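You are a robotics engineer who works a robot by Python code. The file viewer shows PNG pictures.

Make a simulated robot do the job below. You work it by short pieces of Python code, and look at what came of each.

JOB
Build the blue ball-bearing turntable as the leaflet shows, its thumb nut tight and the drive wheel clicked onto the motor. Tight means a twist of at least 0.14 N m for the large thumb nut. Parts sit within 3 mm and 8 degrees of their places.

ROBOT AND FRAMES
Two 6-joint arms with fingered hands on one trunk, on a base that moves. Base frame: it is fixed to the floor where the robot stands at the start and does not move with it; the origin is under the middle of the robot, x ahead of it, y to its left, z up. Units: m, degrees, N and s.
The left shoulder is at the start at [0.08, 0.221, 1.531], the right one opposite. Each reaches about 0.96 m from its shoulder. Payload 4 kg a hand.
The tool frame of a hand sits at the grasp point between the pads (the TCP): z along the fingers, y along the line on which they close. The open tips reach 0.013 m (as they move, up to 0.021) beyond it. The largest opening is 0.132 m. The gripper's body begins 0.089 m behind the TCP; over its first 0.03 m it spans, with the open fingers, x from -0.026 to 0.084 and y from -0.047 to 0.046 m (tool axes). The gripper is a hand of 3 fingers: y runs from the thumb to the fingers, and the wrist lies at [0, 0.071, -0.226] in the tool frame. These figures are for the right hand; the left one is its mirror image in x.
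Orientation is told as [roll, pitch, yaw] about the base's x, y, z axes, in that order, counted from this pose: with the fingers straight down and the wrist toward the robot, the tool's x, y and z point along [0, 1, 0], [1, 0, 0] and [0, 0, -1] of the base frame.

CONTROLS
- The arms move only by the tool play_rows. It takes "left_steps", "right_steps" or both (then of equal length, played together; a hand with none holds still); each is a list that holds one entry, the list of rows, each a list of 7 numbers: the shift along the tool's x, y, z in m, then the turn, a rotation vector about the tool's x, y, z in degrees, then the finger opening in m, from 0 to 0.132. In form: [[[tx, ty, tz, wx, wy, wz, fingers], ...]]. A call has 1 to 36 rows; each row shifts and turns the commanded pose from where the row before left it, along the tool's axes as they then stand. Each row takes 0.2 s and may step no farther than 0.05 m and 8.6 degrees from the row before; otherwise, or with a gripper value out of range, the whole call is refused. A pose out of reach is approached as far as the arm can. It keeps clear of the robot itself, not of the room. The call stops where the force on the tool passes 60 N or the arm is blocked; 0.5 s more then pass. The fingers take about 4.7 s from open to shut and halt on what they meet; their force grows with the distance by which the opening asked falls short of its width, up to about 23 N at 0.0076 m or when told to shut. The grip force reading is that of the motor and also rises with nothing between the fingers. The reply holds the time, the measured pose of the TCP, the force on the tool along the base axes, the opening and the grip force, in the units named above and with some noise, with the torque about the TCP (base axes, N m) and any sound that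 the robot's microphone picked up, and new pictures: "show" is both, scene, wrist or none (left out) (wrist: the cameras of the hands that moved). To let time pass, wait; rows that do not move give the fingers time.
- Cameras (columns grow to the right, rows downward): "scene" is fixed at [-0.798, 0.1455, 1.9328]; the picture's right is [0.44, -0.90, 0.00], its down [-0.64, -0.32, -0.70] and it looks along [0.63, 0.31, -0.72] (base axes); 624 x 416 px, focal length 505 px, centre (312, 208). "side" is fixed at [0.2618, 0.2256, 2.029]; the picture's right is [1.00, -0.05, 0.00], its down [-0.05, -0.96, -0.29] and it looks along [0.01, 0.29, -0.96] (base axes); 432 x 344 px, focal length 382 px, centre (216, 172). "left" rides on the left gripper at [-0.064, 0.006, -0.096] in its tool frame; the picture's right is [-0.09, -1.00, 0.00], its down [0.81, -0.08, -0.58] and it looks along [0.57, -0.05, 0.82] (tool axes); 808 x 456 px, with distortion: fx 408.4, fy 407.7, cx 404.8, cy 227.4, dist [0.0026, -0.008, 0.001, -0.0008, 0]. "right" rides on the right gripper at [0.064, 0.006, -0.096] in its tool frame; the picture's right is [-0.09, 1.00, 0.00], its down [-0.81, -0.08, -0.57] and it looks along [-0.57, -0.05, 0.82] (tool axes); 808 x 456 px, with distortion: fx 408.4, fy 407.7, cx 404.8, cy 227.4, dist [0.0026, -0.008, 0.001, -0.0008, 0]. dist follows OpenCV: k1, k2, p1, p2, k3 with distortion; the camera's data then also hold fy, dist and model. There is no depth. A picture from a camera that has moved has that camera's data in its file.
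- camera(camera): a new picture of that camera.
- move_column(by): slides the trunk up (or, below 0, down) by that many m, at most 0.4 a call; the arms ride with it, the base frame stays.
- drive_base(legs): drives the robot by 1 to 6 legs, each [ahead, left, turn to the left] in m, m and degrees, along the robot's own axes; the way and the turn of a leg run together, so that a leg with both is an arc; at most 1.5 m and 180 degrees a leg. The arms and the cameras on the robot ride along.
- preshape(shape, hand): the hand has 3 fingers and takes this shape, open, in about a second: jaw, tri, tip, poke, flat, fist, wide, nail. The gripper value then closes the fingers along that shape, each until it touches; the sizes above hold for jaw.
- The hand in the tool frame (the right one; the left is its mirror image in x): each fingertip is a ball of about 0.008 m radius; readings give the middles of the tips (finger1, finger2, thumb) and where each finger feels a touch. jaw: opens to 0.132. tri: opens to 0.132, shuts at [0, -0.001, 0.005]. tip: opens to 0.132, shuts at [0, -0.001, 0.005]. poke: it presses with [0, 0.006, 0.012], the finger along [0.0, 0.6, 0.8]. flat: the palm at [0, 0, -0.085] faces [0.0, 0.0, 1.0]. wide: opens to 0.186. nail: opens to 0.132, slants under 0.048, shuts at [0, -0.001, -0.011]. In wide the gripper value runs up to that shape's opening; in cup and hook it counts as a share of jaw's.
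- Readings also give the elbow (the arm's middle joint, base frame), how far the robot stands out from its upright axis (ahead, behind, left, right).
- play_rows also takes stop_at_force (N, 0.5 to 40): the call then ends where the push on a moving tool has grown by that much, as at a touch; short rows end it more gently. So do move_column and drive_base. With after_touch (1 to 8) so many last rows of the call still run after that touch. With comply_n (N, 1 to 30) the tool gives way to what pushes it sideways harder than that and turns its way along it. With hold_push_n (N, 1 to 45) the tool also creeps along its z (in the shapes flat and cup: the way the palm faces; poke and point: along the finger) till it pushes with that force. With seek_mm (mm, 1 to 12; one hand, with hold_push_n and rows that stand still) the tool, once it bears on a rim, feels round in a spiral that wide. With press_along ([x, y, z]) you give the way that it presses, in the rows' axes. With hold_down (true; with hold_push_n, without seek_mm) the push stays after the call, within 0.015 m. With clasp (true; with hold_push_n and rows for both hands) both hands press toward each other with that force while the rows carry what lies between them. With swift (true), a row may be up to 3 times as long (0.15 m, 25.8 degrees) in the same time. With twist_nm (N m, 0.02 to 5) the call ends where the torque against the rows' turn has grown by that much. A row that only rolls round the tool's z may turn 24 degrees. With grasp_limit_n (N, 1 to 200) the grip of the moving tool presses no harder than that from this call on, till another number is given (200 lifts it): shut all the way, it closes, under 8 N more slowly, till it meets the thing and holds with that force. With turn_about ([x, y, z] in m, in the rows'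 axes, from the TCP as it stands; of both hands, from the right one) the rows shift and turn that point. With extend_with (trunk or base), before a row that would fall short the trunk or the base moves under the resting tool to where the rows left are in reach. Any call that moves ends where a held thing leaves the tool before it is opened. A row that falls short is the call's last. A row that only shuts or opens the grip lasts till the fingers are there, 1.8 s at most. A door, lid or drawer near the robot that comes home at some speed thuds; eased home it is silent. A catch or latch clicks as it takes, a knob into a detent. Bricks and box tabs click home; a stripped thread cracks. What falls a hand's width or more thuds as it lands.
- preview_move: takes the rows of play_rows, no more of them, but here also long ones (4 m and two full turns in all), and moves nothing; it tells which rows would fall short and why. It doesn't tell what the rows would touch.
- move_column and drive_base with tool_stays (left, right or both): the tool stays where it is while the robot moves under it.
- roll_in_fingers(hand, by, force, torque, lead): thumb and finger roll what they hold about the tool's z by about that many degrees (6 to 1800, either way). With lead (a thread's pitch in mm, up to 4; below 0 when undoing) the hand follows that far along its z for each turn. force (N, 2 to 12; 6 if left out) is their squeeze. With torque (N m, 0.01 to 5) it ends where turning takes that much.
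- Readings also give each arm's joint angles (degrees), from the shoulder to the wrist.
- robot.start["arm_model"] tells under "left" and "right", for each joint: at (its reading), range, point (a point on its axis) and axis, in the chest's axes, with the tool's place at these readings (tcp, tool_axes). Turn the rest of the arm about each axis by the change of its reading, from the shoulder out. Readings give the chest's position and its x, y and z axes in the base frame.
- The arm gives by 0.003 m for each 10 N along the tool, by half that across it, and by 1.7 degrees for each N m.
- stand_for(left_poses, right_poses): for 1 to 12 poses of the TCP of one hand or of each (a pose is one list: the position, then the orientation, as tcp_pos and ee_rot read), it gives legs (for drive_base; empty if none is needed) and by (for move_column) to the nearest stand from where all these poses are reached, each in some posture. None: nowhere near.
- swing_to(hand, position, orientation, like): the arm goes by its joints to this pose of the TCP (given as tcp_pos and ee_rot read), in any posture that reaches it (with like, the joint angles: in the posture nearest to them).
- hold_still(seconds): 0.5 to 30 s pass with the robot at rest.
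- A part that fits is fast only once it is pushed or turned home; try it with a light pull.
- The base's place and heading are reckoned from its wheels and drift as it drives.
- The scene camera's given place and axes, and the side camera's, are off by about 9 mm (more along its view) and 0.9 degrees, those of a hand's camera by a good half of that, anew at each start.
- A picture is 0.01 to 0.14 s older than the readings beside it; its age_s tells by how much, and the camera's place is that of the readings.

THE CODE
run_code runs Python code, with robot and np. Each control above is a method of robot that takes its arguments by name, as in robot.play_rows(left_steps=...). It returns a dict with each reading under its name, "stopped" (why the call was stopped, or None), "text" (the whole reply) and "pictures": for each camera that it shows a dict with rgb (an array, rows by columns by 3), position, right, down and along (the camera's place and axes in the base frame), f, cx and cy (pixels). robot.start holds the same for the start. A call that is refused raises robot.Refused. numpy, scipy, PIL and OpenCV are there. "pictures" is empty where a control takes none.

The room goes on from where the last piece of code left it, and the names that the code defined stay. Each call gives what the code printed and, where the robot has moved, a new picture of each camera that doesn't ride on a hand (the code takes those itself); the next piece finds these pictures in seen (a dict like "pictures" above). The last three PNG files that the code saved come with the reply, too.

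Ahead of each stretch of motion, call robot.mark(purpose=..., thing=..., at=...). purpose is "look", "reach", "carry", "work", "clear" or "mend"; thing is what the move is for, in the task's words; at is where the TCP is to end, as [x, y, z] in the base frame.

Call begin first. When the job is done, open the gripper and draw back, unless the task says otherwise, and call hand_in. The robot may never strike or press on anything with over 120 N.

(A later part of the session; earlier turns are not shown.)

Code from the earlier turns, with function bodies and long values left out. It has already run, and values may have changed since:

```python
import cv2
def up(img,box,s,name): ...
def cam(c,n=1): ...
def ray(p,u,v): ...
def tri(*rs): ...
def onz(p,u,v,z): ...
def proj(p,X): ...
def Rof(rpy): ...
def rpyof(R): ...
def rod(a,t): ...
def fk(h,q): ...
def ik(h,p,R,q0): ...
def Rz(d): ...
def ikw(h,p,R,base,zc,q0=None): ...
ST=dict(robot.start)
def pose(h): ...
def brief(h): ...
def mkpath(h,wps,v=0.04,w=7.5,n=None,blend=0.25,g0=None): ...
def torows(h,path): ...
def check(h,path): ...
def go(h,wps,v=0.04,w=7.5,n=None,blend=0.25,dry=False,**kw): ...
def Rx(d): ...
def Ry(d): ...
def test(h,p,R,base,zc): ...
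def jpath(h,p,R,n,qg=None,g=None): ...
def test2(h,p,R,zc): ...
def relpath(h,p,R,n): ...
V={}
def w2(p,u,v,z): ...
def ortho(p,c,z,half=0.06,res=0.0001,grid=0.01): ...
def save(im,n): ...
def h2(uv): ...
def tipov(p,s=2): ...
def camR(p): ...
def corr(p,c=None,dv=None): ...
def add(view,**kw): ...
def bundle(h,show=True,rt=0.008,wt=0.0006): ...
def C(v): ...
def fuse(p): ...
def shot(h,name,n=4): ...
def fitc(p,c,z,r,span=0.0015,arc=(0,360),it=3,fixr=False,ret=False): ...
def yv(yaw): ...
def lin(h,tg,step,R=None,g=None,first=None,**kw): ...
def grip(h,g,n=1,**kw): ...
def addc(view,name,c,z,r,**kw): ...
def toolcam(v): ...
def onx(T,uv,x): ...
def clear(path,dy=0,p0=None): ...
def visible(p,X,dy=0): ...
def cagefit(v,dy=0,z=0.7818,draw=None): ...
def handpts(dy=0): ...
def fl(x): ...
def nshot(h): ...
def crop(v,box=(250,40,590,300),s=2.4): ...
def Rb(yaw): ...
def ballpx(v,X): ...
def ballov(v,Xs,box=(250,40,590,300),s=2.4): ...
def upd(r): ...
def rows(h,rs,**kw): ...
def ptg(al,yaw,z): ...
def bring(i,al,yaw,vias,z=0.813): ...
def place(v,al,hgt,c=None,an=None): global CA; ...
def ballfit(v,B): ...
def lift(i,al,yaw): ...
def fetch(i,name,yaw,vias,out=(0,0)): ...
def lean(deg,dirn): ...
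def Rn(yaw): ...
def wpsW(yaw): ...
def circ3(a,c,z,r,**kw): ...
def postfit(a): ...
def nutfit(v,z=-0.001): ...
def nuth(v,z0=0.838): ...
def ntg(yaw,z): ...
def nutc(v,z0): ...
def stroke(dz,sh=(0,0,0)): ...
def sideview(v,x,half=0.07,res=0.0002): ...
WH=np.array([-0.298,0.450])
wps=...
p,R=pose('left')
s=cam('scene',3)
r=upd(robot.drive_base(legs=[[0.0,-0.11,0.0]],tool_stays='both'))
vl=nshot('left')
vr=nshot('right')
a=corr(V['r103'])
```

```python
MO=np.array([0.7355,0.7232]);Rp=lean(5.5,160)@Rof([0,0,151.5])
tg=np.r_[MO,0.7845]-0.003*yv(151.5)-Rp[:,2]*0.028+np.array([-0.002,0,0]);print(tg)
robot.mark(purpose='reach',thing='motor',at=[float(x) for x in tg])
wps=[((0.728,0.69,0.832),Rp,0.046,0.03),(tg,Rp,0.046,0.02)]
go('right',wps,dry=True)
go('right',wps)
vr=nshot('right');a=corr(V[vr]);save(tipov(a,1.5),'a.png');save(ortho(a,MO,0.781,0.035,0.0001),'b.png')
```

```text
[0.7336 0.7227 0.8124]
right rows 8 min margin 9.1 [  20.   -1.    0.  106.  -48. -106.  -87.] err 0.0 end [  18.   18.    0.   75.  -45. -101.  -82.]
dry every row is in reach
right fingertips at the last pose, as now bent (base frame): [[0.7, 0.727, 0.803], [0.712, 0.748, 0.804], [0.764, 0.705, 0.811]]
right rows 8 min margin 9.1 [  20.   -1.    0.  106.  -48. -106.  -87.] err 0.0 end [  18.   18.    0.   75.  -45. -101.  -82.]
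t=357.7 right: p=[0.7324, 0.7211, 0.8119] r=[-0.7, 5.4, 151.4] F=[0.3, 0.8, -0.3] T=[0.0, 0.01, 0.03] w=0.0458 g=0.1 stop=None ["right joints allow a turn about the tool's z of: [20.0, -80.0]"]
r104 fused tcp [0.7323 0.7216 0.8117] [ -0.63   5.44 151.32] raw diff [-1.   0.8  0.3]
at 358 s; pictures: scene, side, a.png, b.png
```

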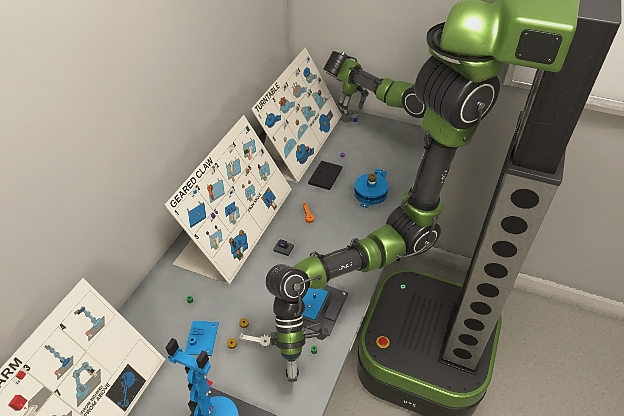

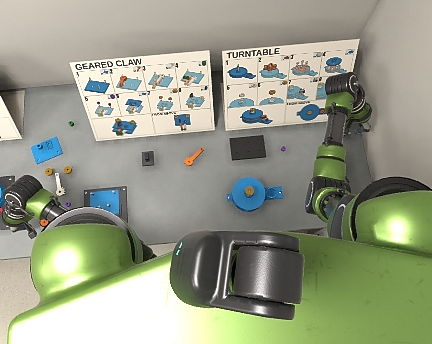

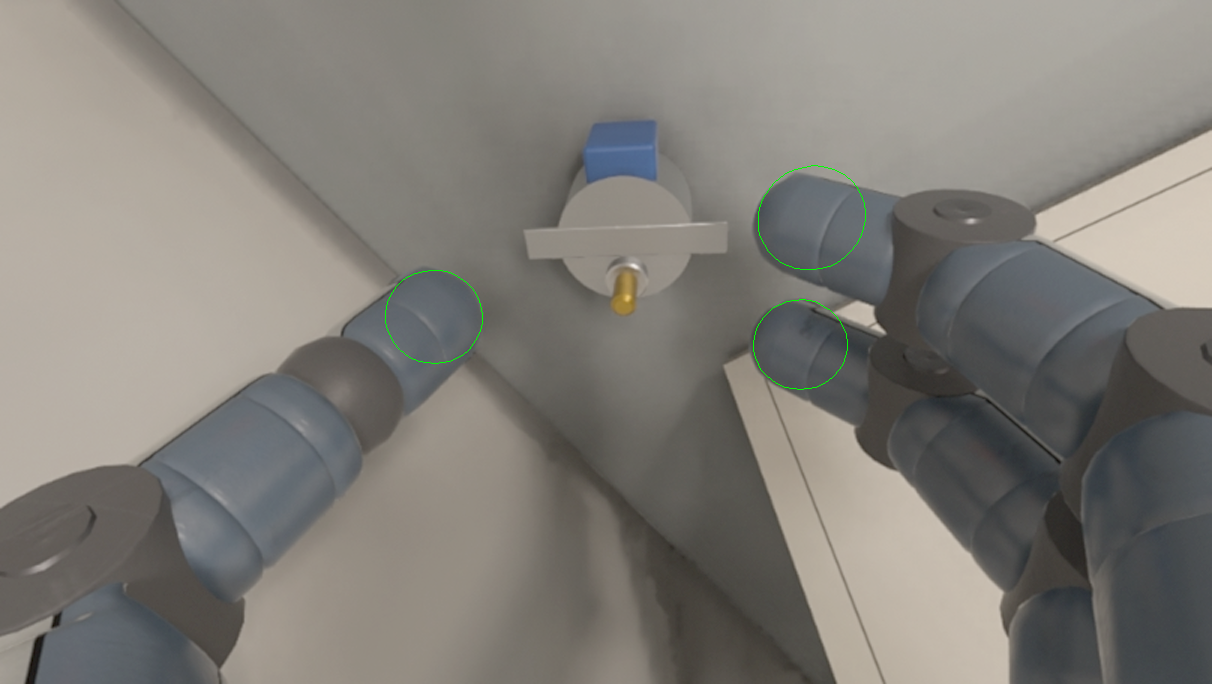

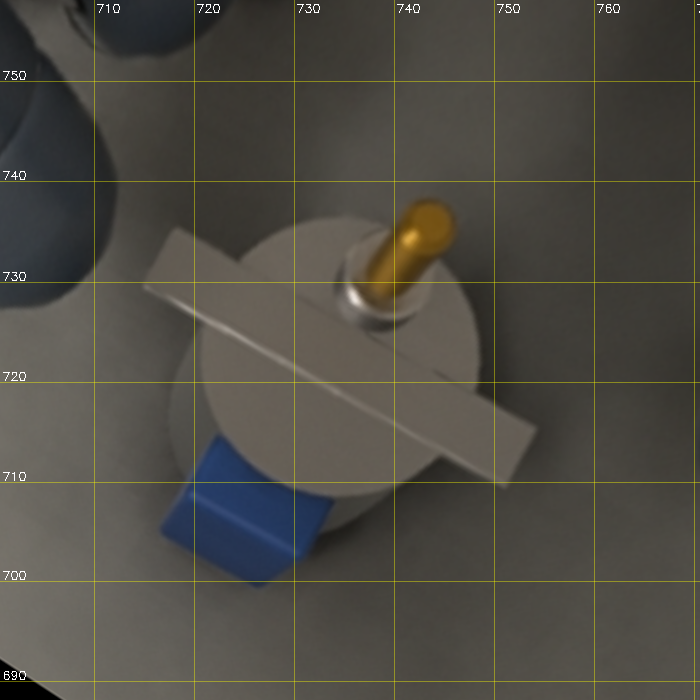

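```python
print([onz(a,u/1.5,w/1.5,0.762).round(4) for u,w in ((92,2),(240,140),(395,278),(540,425),(810,680))])
c,r_,m=fitc(a,(0.7346,0.7226),0.781,0.014,arc=[(-5,30),(90,130),(175,310)]);print(c,r_,m)
MO=c;Rp=lean(4.5,158)@Rof([0,0,151.0])
tg=np.r_[MO,0.7843]-0.0038*yv(151.0);print(tg)
robot.mark(purpose='reach',thing='motor',at=[float(x) for x in tg])
lin('right',tg,0.005,R=Rp,first=4,stop_at_force=5)
vr=nshot('right');a=corr(V[vr]);save(tipov(a,1.5),'a.png');save(ortho(a,MO,0.781,0.035,0.0001),'b.png')
c,r_,m=fitc(a,MO,0.781,0.014,arc=[(-5,30),(90,130),(175,310)]);t,R=a['tcp'];print(c,r_,m,'in tool',R.T@(np.r_[c,0.781]-t),[(t+R@x).round(4) for x in a['tips']])
```

```text
[array([0.8047, 0.6268, 0.762 ]), array([0.8022, 0.6624, 0.762 ]), array([0.7976, 0.7079, 0.762 ]), array([0.7964, 0.7687, 0.762 ]), array([0.7859, 0.9464, 0.762 ])]
[0.7345 0.7225] 0.01394 0.025
[0.7378 0.7206 0.7843]
t=359.5 right: p=[0.7391, 0.7195, 0.7842] r=[-0.8, 4.4, 151.2] F=[-0.4, -1.1, -0.5] T=[0.04, 0.0, 0.01] w=0.0458 g=0.1 stop=None ["right joints allow a turn about the tool's z of: [40.0, -80.0]"]
r105 fused tcp [0.7384 0.7207 0.7843] [ -0.79   4.39 151.17] raw diff [-1.5  2.4 -0.4]
[0.7353 0.7232] 0.01397 0.006 in tool [-0.0006  0.0041  0.003 ] [array([0.7059, 0.7246, 0.7771]), array([0.7173, 0.7459, 0.7777]), array([0.7664, 0.705 , 0.7827])]
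at 360 s; pictures: scene, side, a.png, b.png
```

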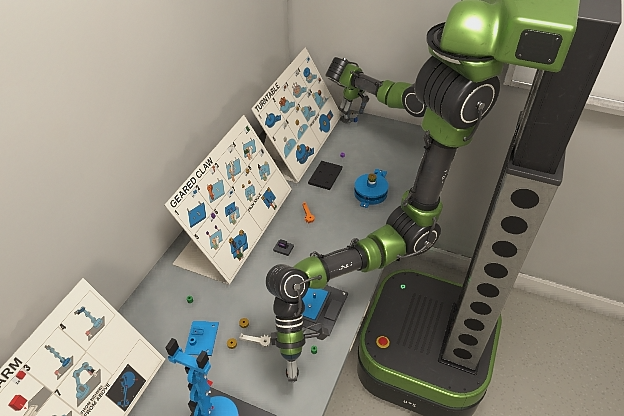

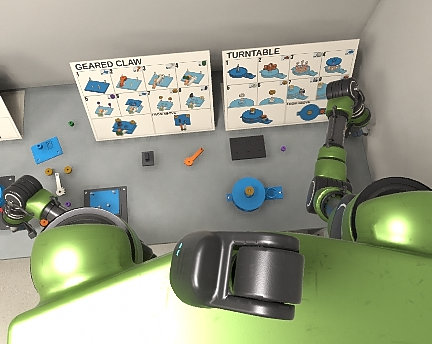

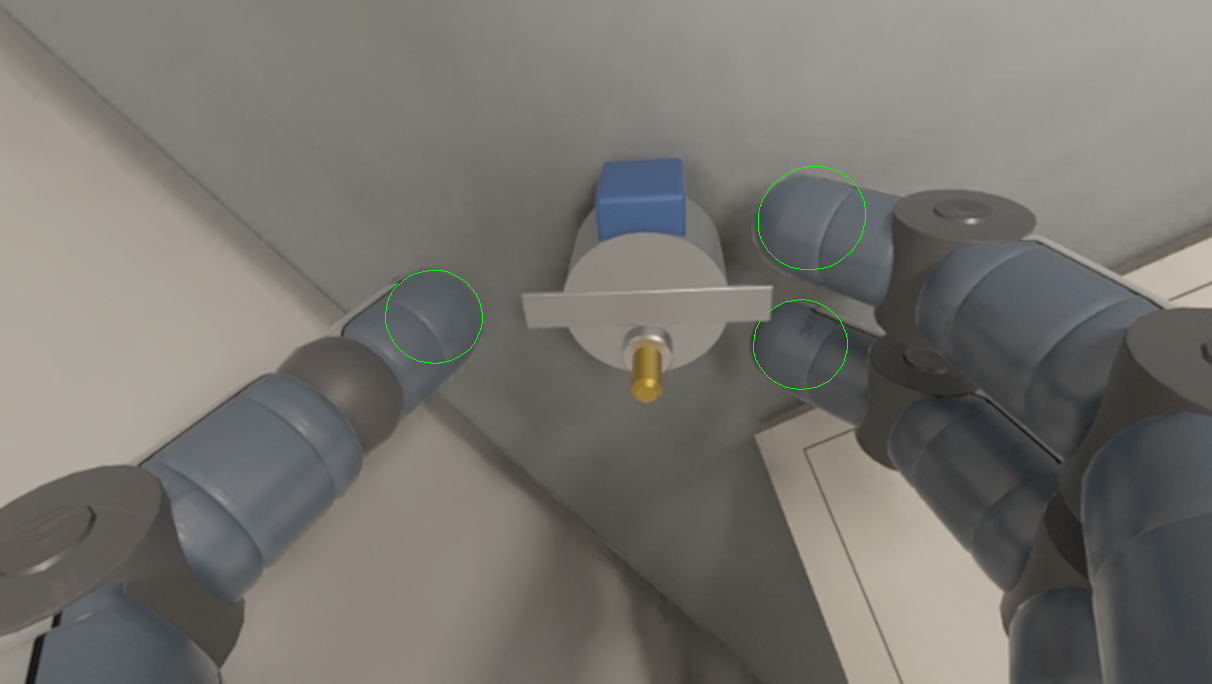

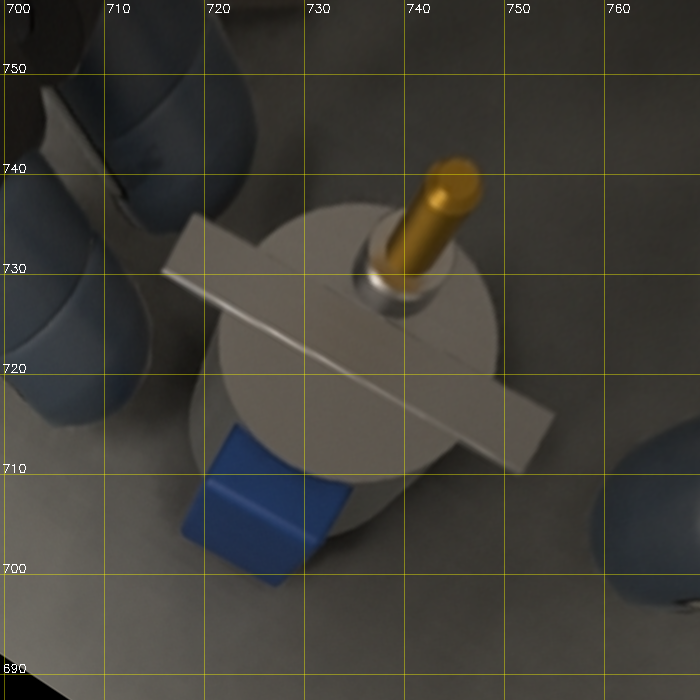

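```python
rows('right',[[0,0,0,0,0,0,0.0]]*3,grasp_limit_n=6)
vr=nshot('right');a=corr(V[vr]);save(tipov(a,1.5),'a.png');save(ortho(a,MO,0.781,0.035,0.0001),'b.png')
c,r_,m=fitc(a,MO,0.781,0.014,arc=[(-5,30),(90,110),(200,310)],span=0.002);t,R=a['tcp'];print(c,r_,m,'in tool',R.T@(np.r_[c,0.781]-t),[(t+R@x).round(4) for x in a['tips']])
```

```text
t=361.2 right: p=[0.7391, 0.7197, 0.7844] r=[-0.7, 4.4, 151.2] F=[1.0, 0.3, 0.7] T=[-0.01, -0.02, 0.0] w=0.0286 g=4.7 stop=None ["right joints allow a turn about the tool's z of: [40.0, -80.0]"]
  tips [[0.0124, 0.0219, 0.005], [-0.0121, 0.0234, 0.0051], [0.0001, -0.022, 0.0043]] touch [[0.008, 0.0165, 0.0066], [-0.0081, 0.0176, 0.0062], [0.0003, -0.0165, 0.0071]] meanF [0.09, -0.24, 0.46]
r106 fused tcp [0.7384 0.7208 0.7844] [ -0.75   4.4  151.16] raw diff [-1.2  2.4 -0.2]
[0.7347 0.7229] 0.01397 0.045 in tool [-0.      0.0045  0.0031] [array([0.7136, 0.7204, 0.7776]), array([0.7241, 0.7426, 0.7777]), array([0.7578, 0.71  , 0.7818])]
at 361 s; pictures: scene, side, a.png, b.png
```

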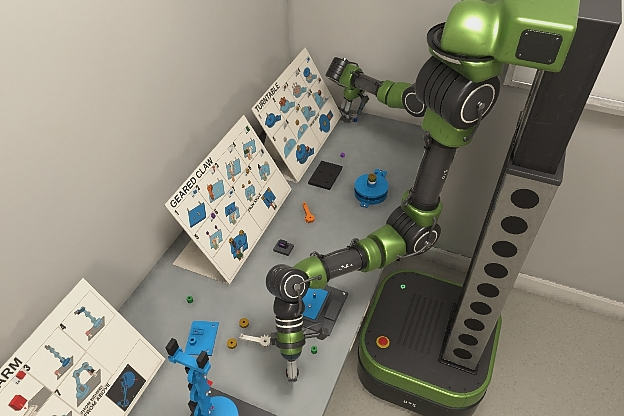

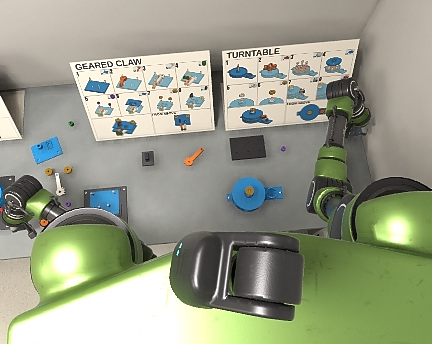

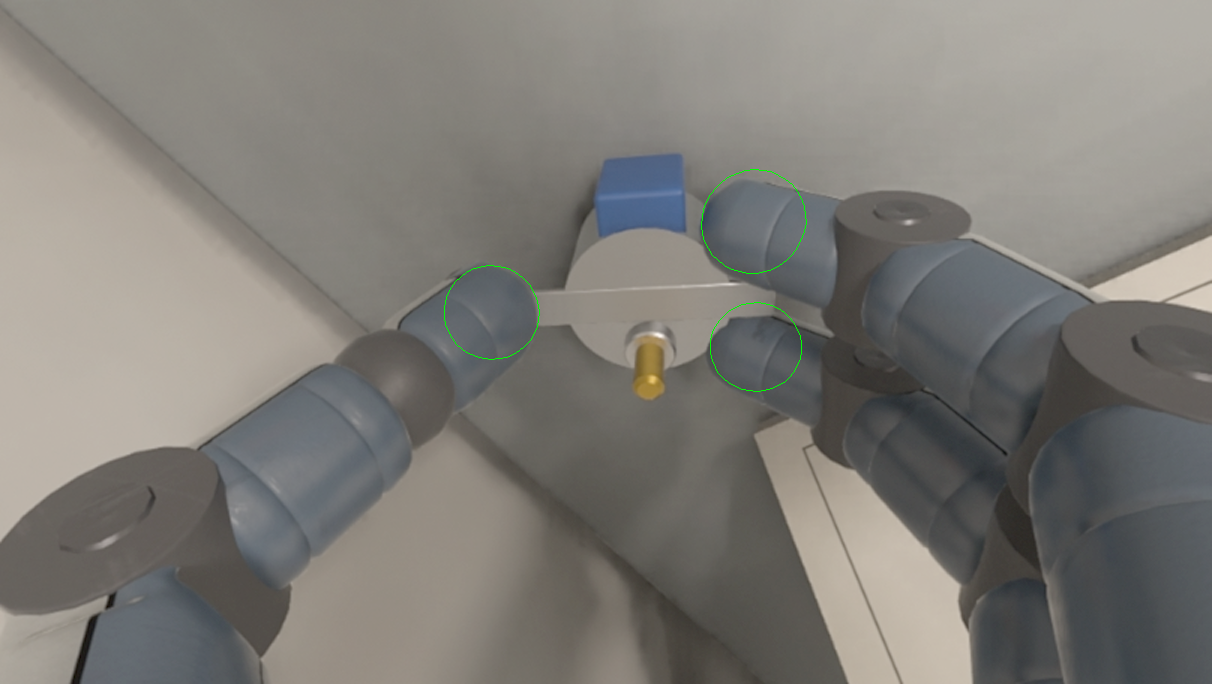

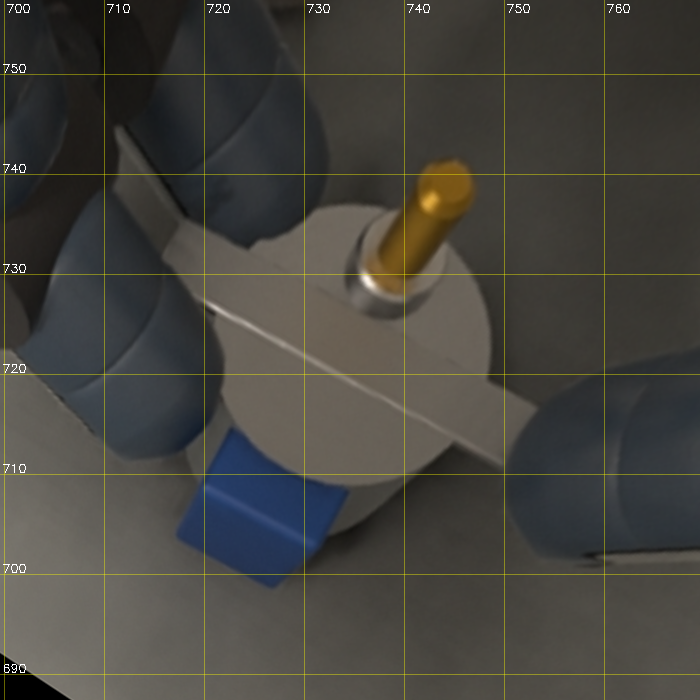

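```python
t0,R0=V[vr]['tcp'] if False else corr(V[vr])['tcp'];VG=vr
SEAT=np.array([0.4588,0.5183])
robot.mark(purpose='carry',thing='motor',at=[0.459,0.523,0.789])
p,R=pose('right')
lin('right',p+np.array([-0.003,0,0.012]),0.004)
vr=nshot('right');save(np.hstack([crop(VG,(300,80,560,300),2.6),crop(vr,(300,80,560,300),2.6)]),'a.png');print(ST['right_fingertips'],ST.get('right_touch'))
```

```text
t=362.3 right: p=[0.7404, 0.7222, 0.7956] r=[-0.8, 4.2, 151.3] F=[0.1, 0.6, 0.7] T=[0.03, -0.06, 0.0] w=0.0158 g=0.1 stop=stopped in row 4 (right hand): the held thing left the tool; the commanded pose is now the measured one ["right joints allow a turn about the tool's z of: [30.0, -80.0]", 'stopped in row 4 (right hand): the held thing left the tool; the commanded pose is now the measured one']
r107 fused tcp [0.7011 0.7226 0.7937] [-2.02  1.84 75.62] raw diff [-123.5   11.    -0.1]
[[0.0121, 0.0156, 0.0054], [-0.0117, 0.0167, 0.0045], [0.0005, -0.0168, 0.0036]] None
at 363 s; pictures: scene, side, a.png
```

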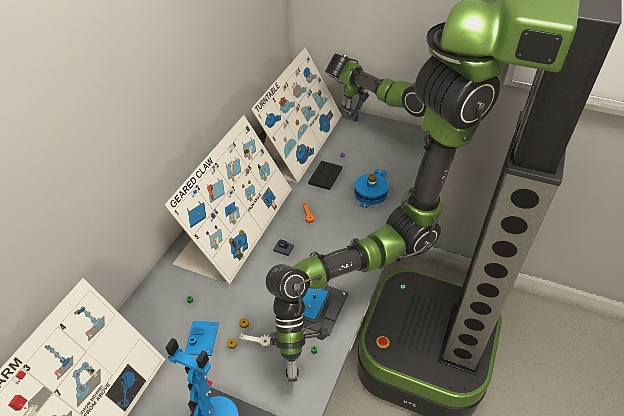

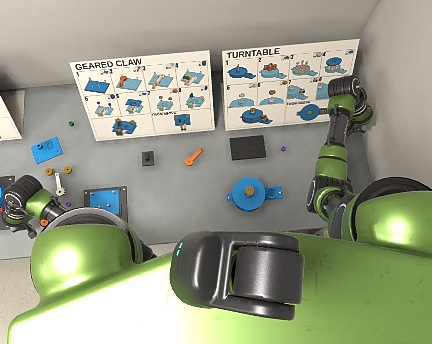

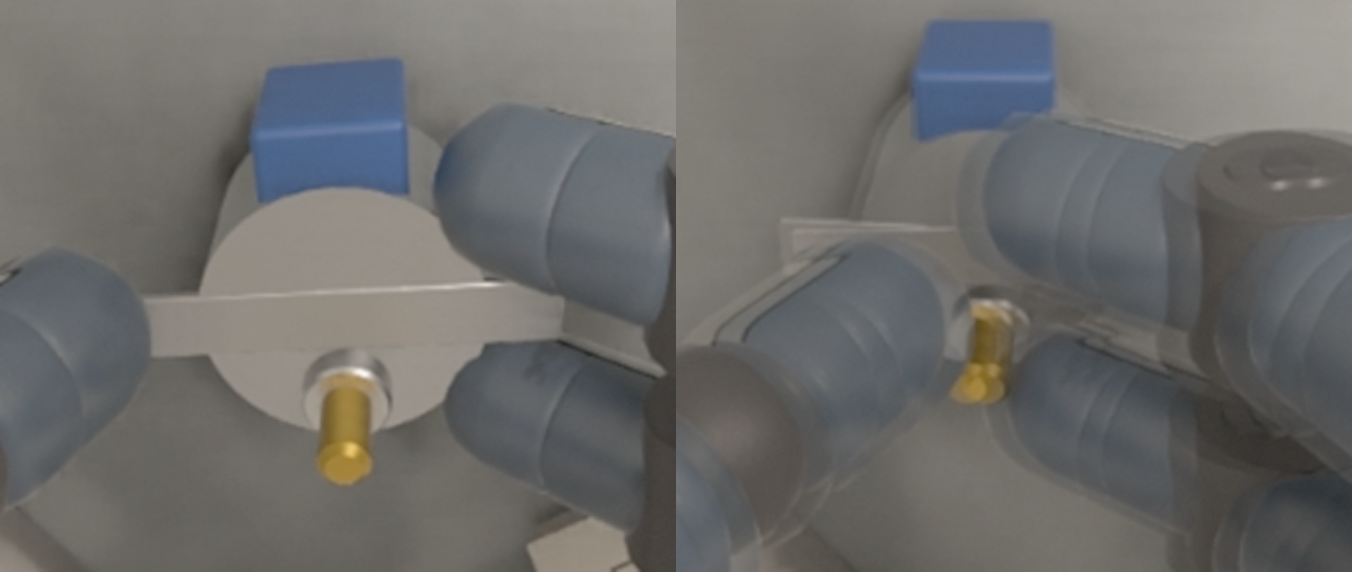

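```python
r=robot.camera(camera='right');print(r['text'])
vr=nshot('right');a=corr(V[vr]);save(tipov(a,1.5),'a.png');save(ortho(a,MO,0.781,0.035,0.0001),'b.png')
```

```text
taken
r108 fused tcp [0.7011 0.7296 0.7934] [-1.33  0.62 37.83] raw diff [-29.   26.6  -0.8]
at 363 s; pictures: a.png, b.png
```

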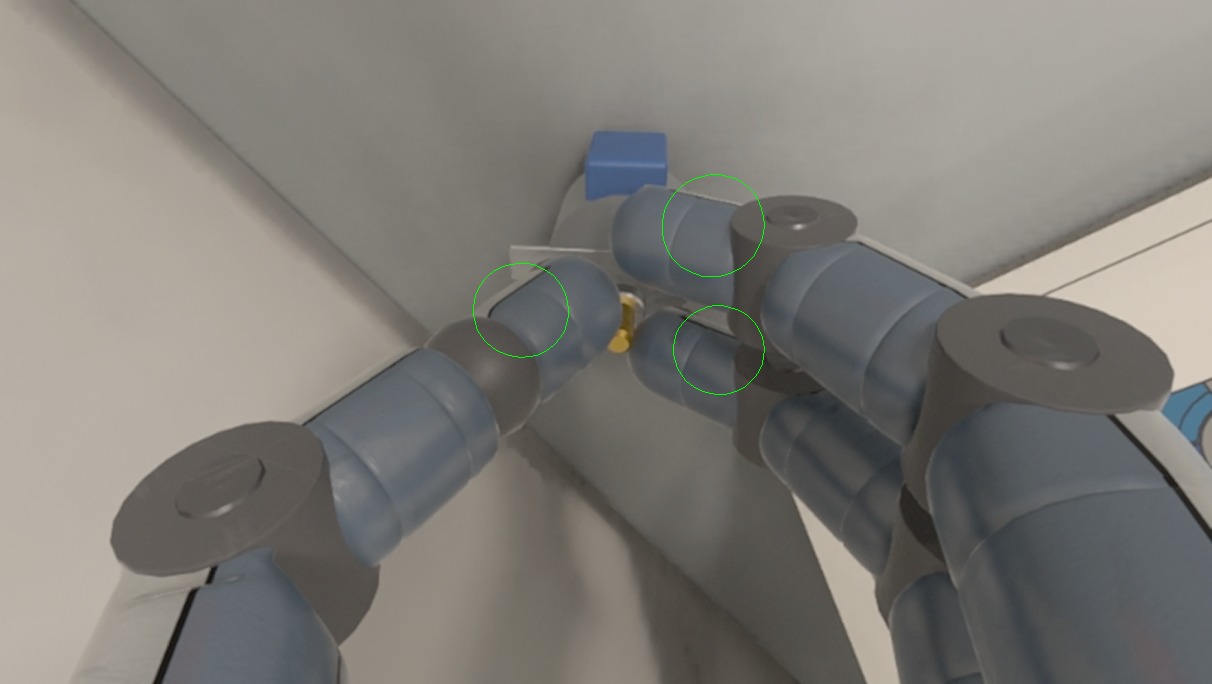

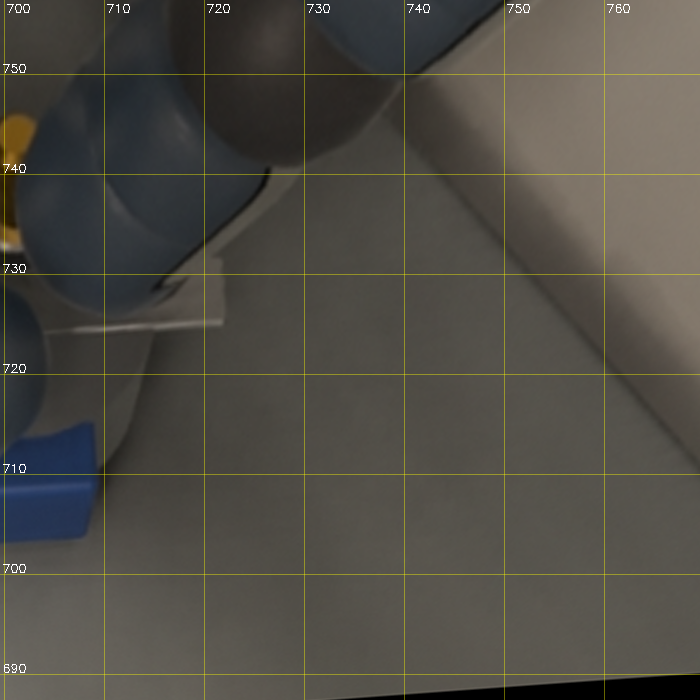

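```python
R0=np.array([[0,1,0],[1,0,0],[0,0,-1.]])
r=upd(robot.hold_still(seconds=0.5));brief('right');print(ST['right_fingertips'],ST.get('right_touch'),ST['right_mean force'])
vr=nshot('right');a=corr(V[vr]);save(ortho(a,MO,0.781,0.035,0.0001),'b.png')
print(rpyof(Rof([3,4,151])))
```

```text
t=363.5 right: p=[0.7406, 0.7224, 0.7956] r=[-0.8, 4.2, 151.3] F=[-0.2, 0.7, 0.3] T=[0.0, -0.01, -0.02] w=0.0 g=5.7 stop=None []
[[0.0116, 0.0046, 0.0042], [-0.0114, 0.008, 0.0052], [-0.0001, -0.0057, 0.0028]] [None, [-0.0086, 0.002, 0.005], [-0.0032, -0.001, 0.0052]] [-0.15, -0.16, 0.63]
r109 fused tcp [0.7406 0.7229 0.7951] [ -0.74   4.27 151.25] raw diff [-1.   0.7  1. ]
[  3.   4. 151.]
at 363 s; pictures: scene, side, b.png
```

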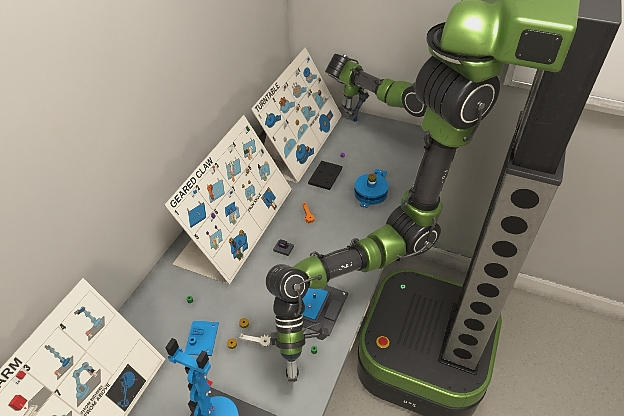

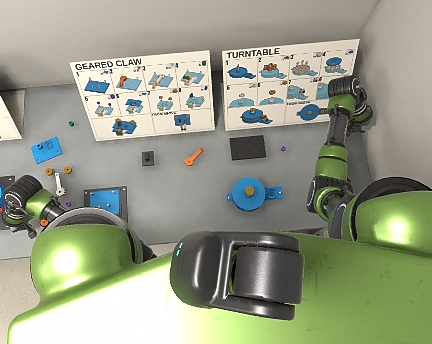

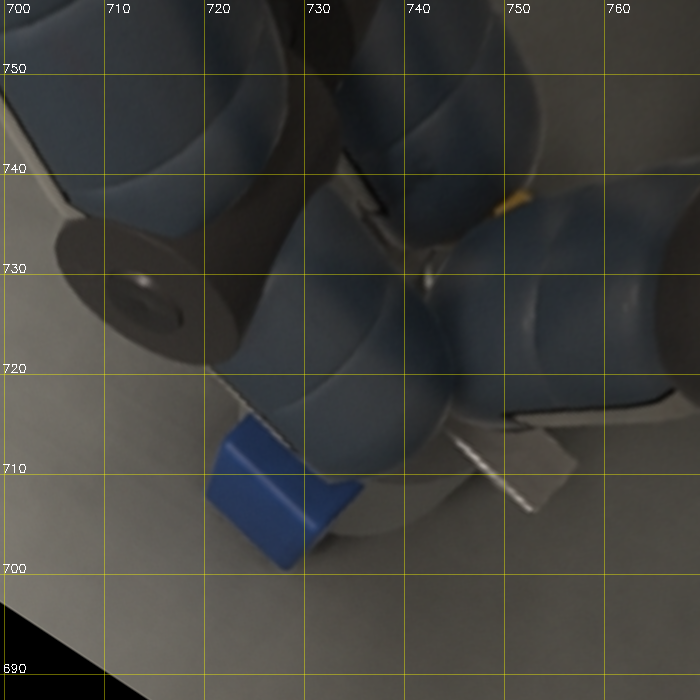

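```python
robot.mark(purpose='mend',thing='motor',at=[0.739,0.720,0.7815])
rows('right',[[0,0,0,0,0,0,0.046]])
vr=nshot('right');a=corr(V[vr]);save(tipov(a,1.5),'a.png');save(ortho(a,MO,0.781,0.035,0.0001),'b.png')
```

```text
t=364.9 right: p=[0.7405, 0.7224, 0.7957] r=[-0.8, 4.2, 151.3] F=[0.0, -0.7, 0.8] T=[0.01, -0.05, 0.01] w=0.0456 g=0.1 stop=None ["right joints allow a turn about the tool's z of: [30.0, -80.0]"]
  tips [[0.0116, 0.0312, 0.0053], [-0.012, 0.0307, 0.0063], [0.0003, -0.0317, 0.0042]] touch None meanF [0.14, 0.01, 0.02]
r110 fused tcp [0.7405 0.7229 0.7952] [ -0.74   4.28 151.25] raw diff [-1.   0.7  1. ]
at 365 s; pictures: scene, side, a.png, b.png
```

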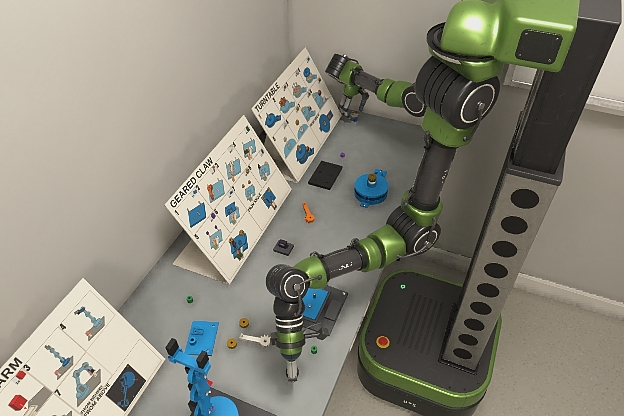

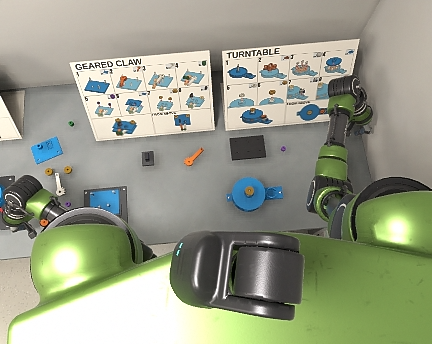

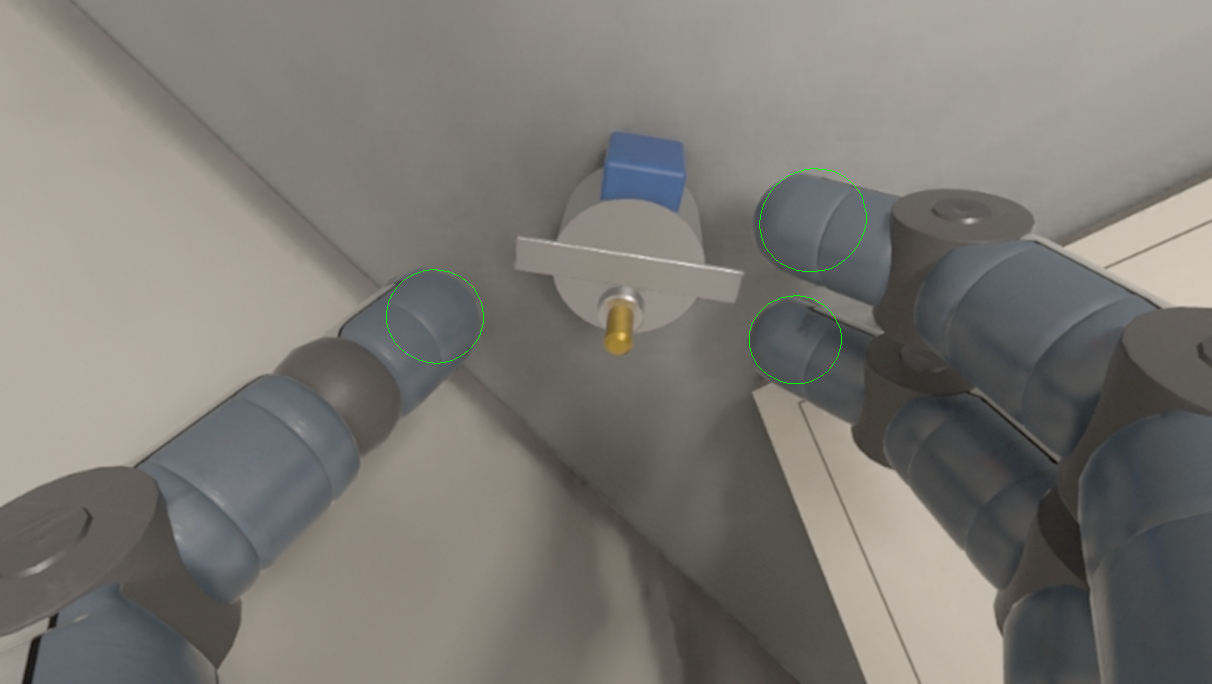

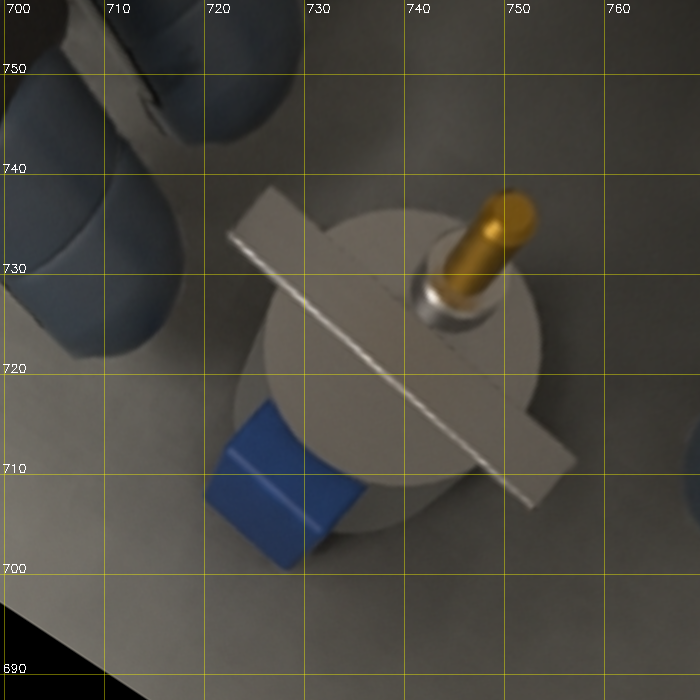

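```python
c,r_,m=fitc(a,(0.7399,0.7228),0.781,0.014,arc=[(-20,15),(75,115),(165,295)]);print(c,r_,m)
MO=c;Rp=lean(3.5,140)@Rof([0,0,138.0])
tg=np.r_[MO,0.7815]-0.0035*yv(138.0);print(tg)
go('right',[(tg,Rp,None)],dry=True)
lin('right',tg,0.003,R=Rp,first=3,stop_at_force=5)
vr=nshot('right');a=corr(V[vr]);save(tipov(a,1.5),'a.png');save(ortho(a,MO,0.781,0.035,0.0001),'b.png')
c,r_,m=fitc(a,MO,0.781,0.014,arc=[(-20,15),(75,115),(165,295)]);t,R=a['tcp'];print(c,r_,m,'in tool',R.T@(np.r_[c,0.781]-t),[(t+R@x).round(4) for x in a['tips']])
```

```text
[0.7397 0.7227] 0.01386 0.031
[0.7423 0.7204 0.7815]
right rows 4 min margin 11.3 [  20.   22.    0.   65.  -40. -104.  -69.] err 0.0 end [  20.   22.    0.   65.  -40. -104.  -69.]
dry every row is in reach
right fingertips at the last pose, as now bent (base frame): [[0.712, 0.731, 0.775], [0.728, 0.749, 0.774], [0.767, 0.698, 0.78]]
t=366.4 right: p=[0.7415, 0.7211, 0.7827] r=[-0.1, 3.5, 138.0] F=[0.0, 0.3, 0.5] T=[0.01, 0.03, -0.01] w=0.0457 g=0.0 stop=None ["right joints allow a turn about the tool's z of: [20.0, -100.0]"]
r111 fused tcp [0.7414 0.7214 0.7827] [ -0.1    3.53 138.01] raw diff [-0.3  0.5  0. ]
[0.7396 0.7236] 0.01404 0.032 in tool [-0.0004  0.003   0.0015] [array([0.7108, 0.7334, 0.7755]), array([0.727 , 0.7505, 0.7745]), array([0.7649, 0.6998, 0.7804])]
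at 366 s; pictures: scene, side, a.png, b.png
```

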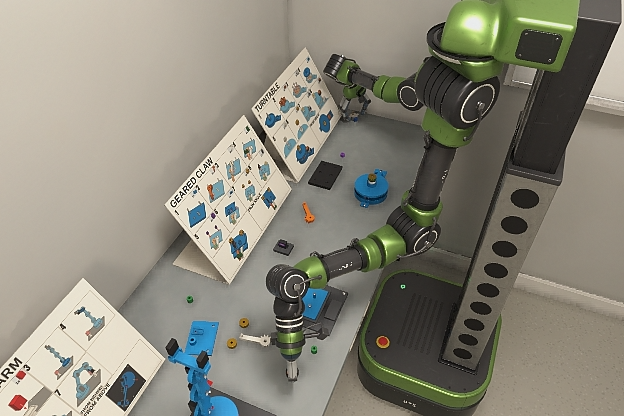

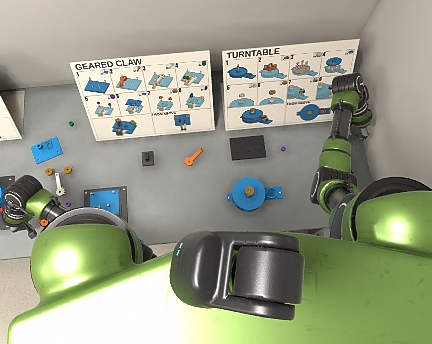

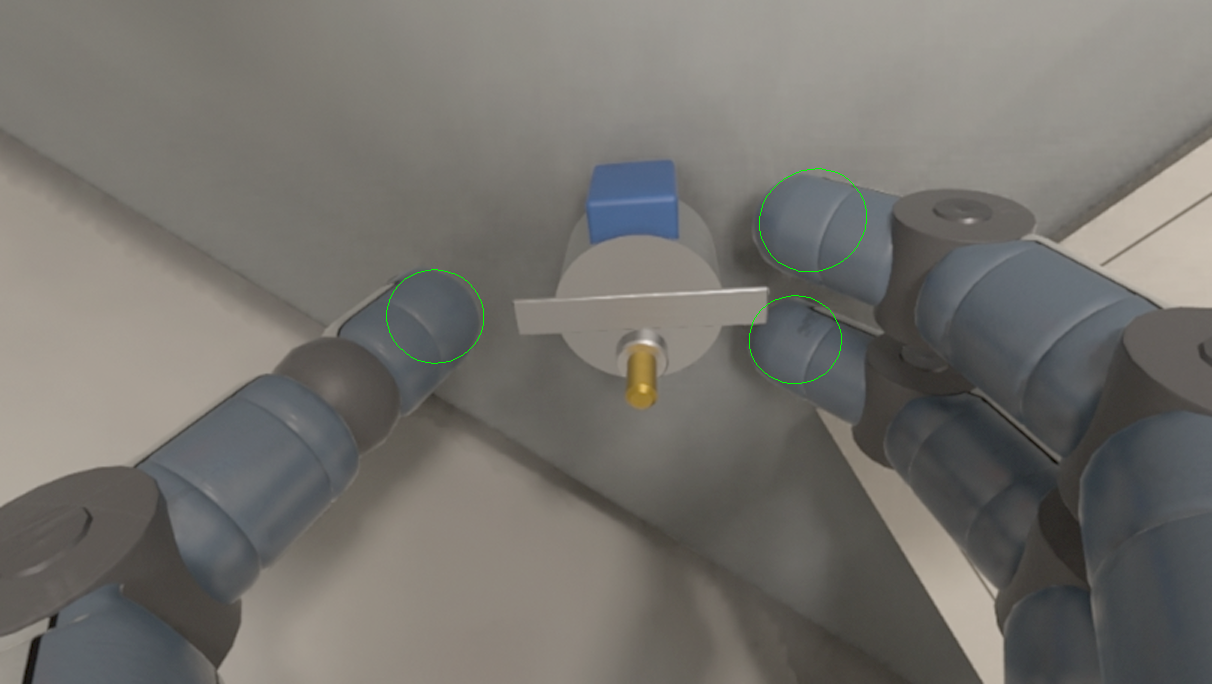

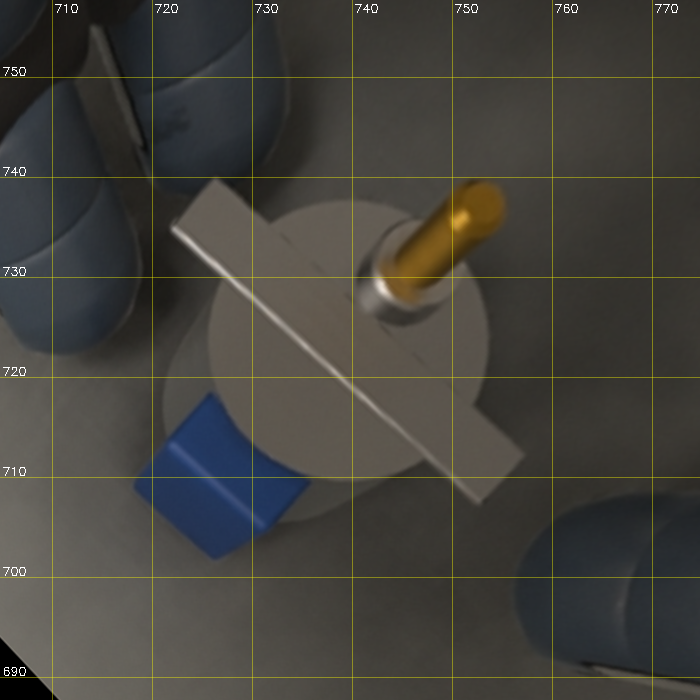

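```python
rows('right',[[0,-0.0008,0.0011,0,0,0,0.04]]+[[0,0,0,0,0,0,0.0]]*4,grasp_limit_n=6)
vr=nshot('right');a=corr(V[vr]);save(tipov(a,1.5),'a.png');save(ortho(a,MO,0.781,0.035,0.0001),'b.png')
c,r_,m=fitc(a,MO,0.781,0.014,arc=[(-15,15),(75,100),(195,285)],span=0.002);t,R=a['tcp'];print(c,r_,m,'in tool',R.T@(np.r_[c,0.781]-t),[(t+R@x).round(4) for x in a['tips']])
print([(t+R@np.array(x)).round(4) for x in ST['right_touch'] if x])
```

```text
t=368.3 right: p=[0.7431, 0.7196, 0.7812] r=[-0.1, 3.5, 138.0] F=[-0.2, -0.2, -0.8] T=[0.03, 0.03, 0.04] w=0.0248 g=6.4 stop=None ["right joints allow a turn about the tool's z of: [20.0, -100.0]"]
  tips [[0.0124, 0.0196, 0.005], [-0.012, 0.0195, 0.0049], [0.0003, -0.0194, 0.0029]] touch [[0.0077, 0.0142, 0.003], [-0.0081, 0.0137, 0.0039], [0.0009, -0.0141, 0.0019]] meanF [0.01, -0.16, -0.08]
r112 fused tcp [0.7425 0.7193 0.7805] [ -0.1    3.52 137.99] raw diff [1.2 0.7 1.4]
[0.739  0.7218] 0.01313 0.068 in tool [ 0.0005  0.0042 -0.0008] [array([0.7199, 0.723 , 0.7743]), array([0.7363, 0.7411, 0.7744]), array([0.7568, 0.706 , 0.7788])]
[array([0.7269, 0.723 , 0.7766]), array([0.7379, 0.7343, 0.7758]), array([0.7524, 0.7092, 0.7795])]
at 368 s; pictures: scene, side, a.png, b.png
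```

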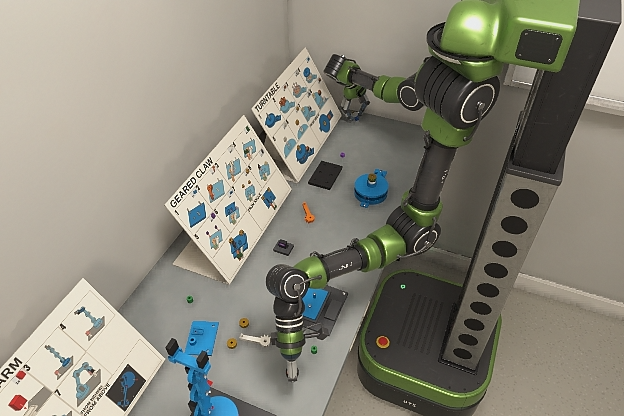

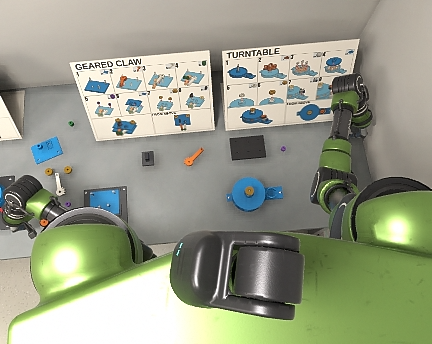

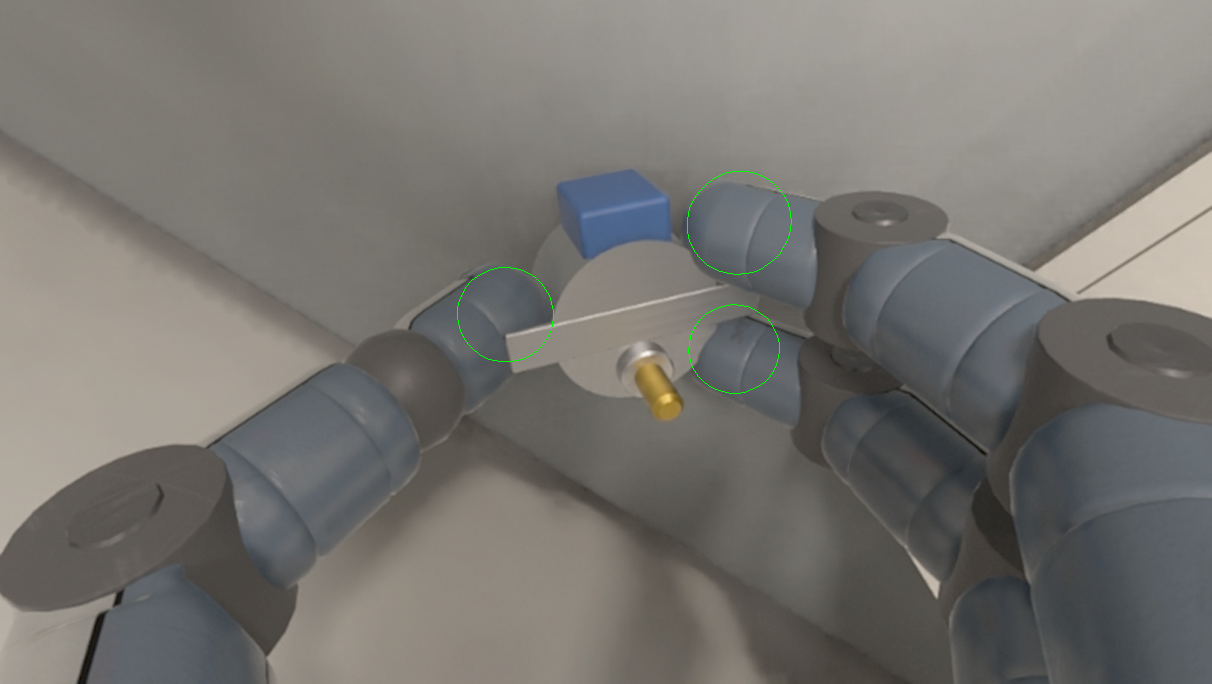

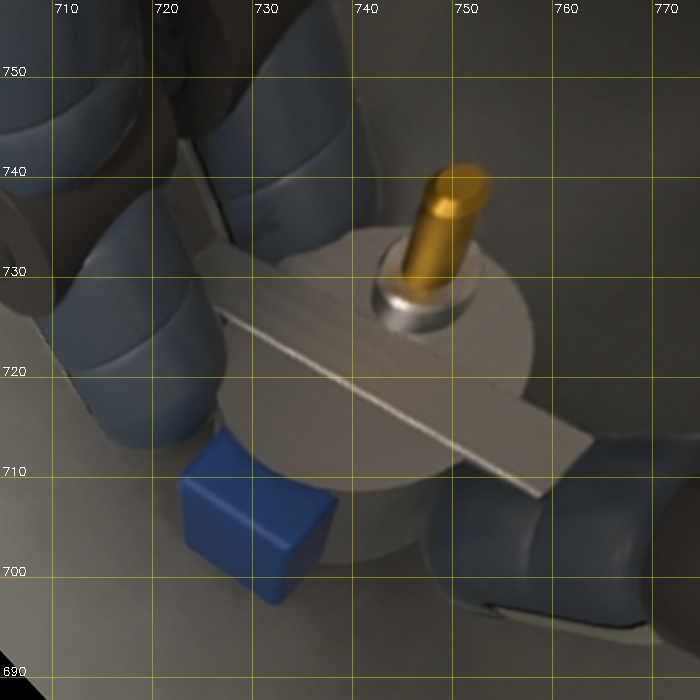

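```python
save(np.hstack([crop('r111',(320,100,530,290),4),crop('r112',(320,100,530,290),4)]),'a.png')
```

```text
at 368 s; pictures: a.png
```

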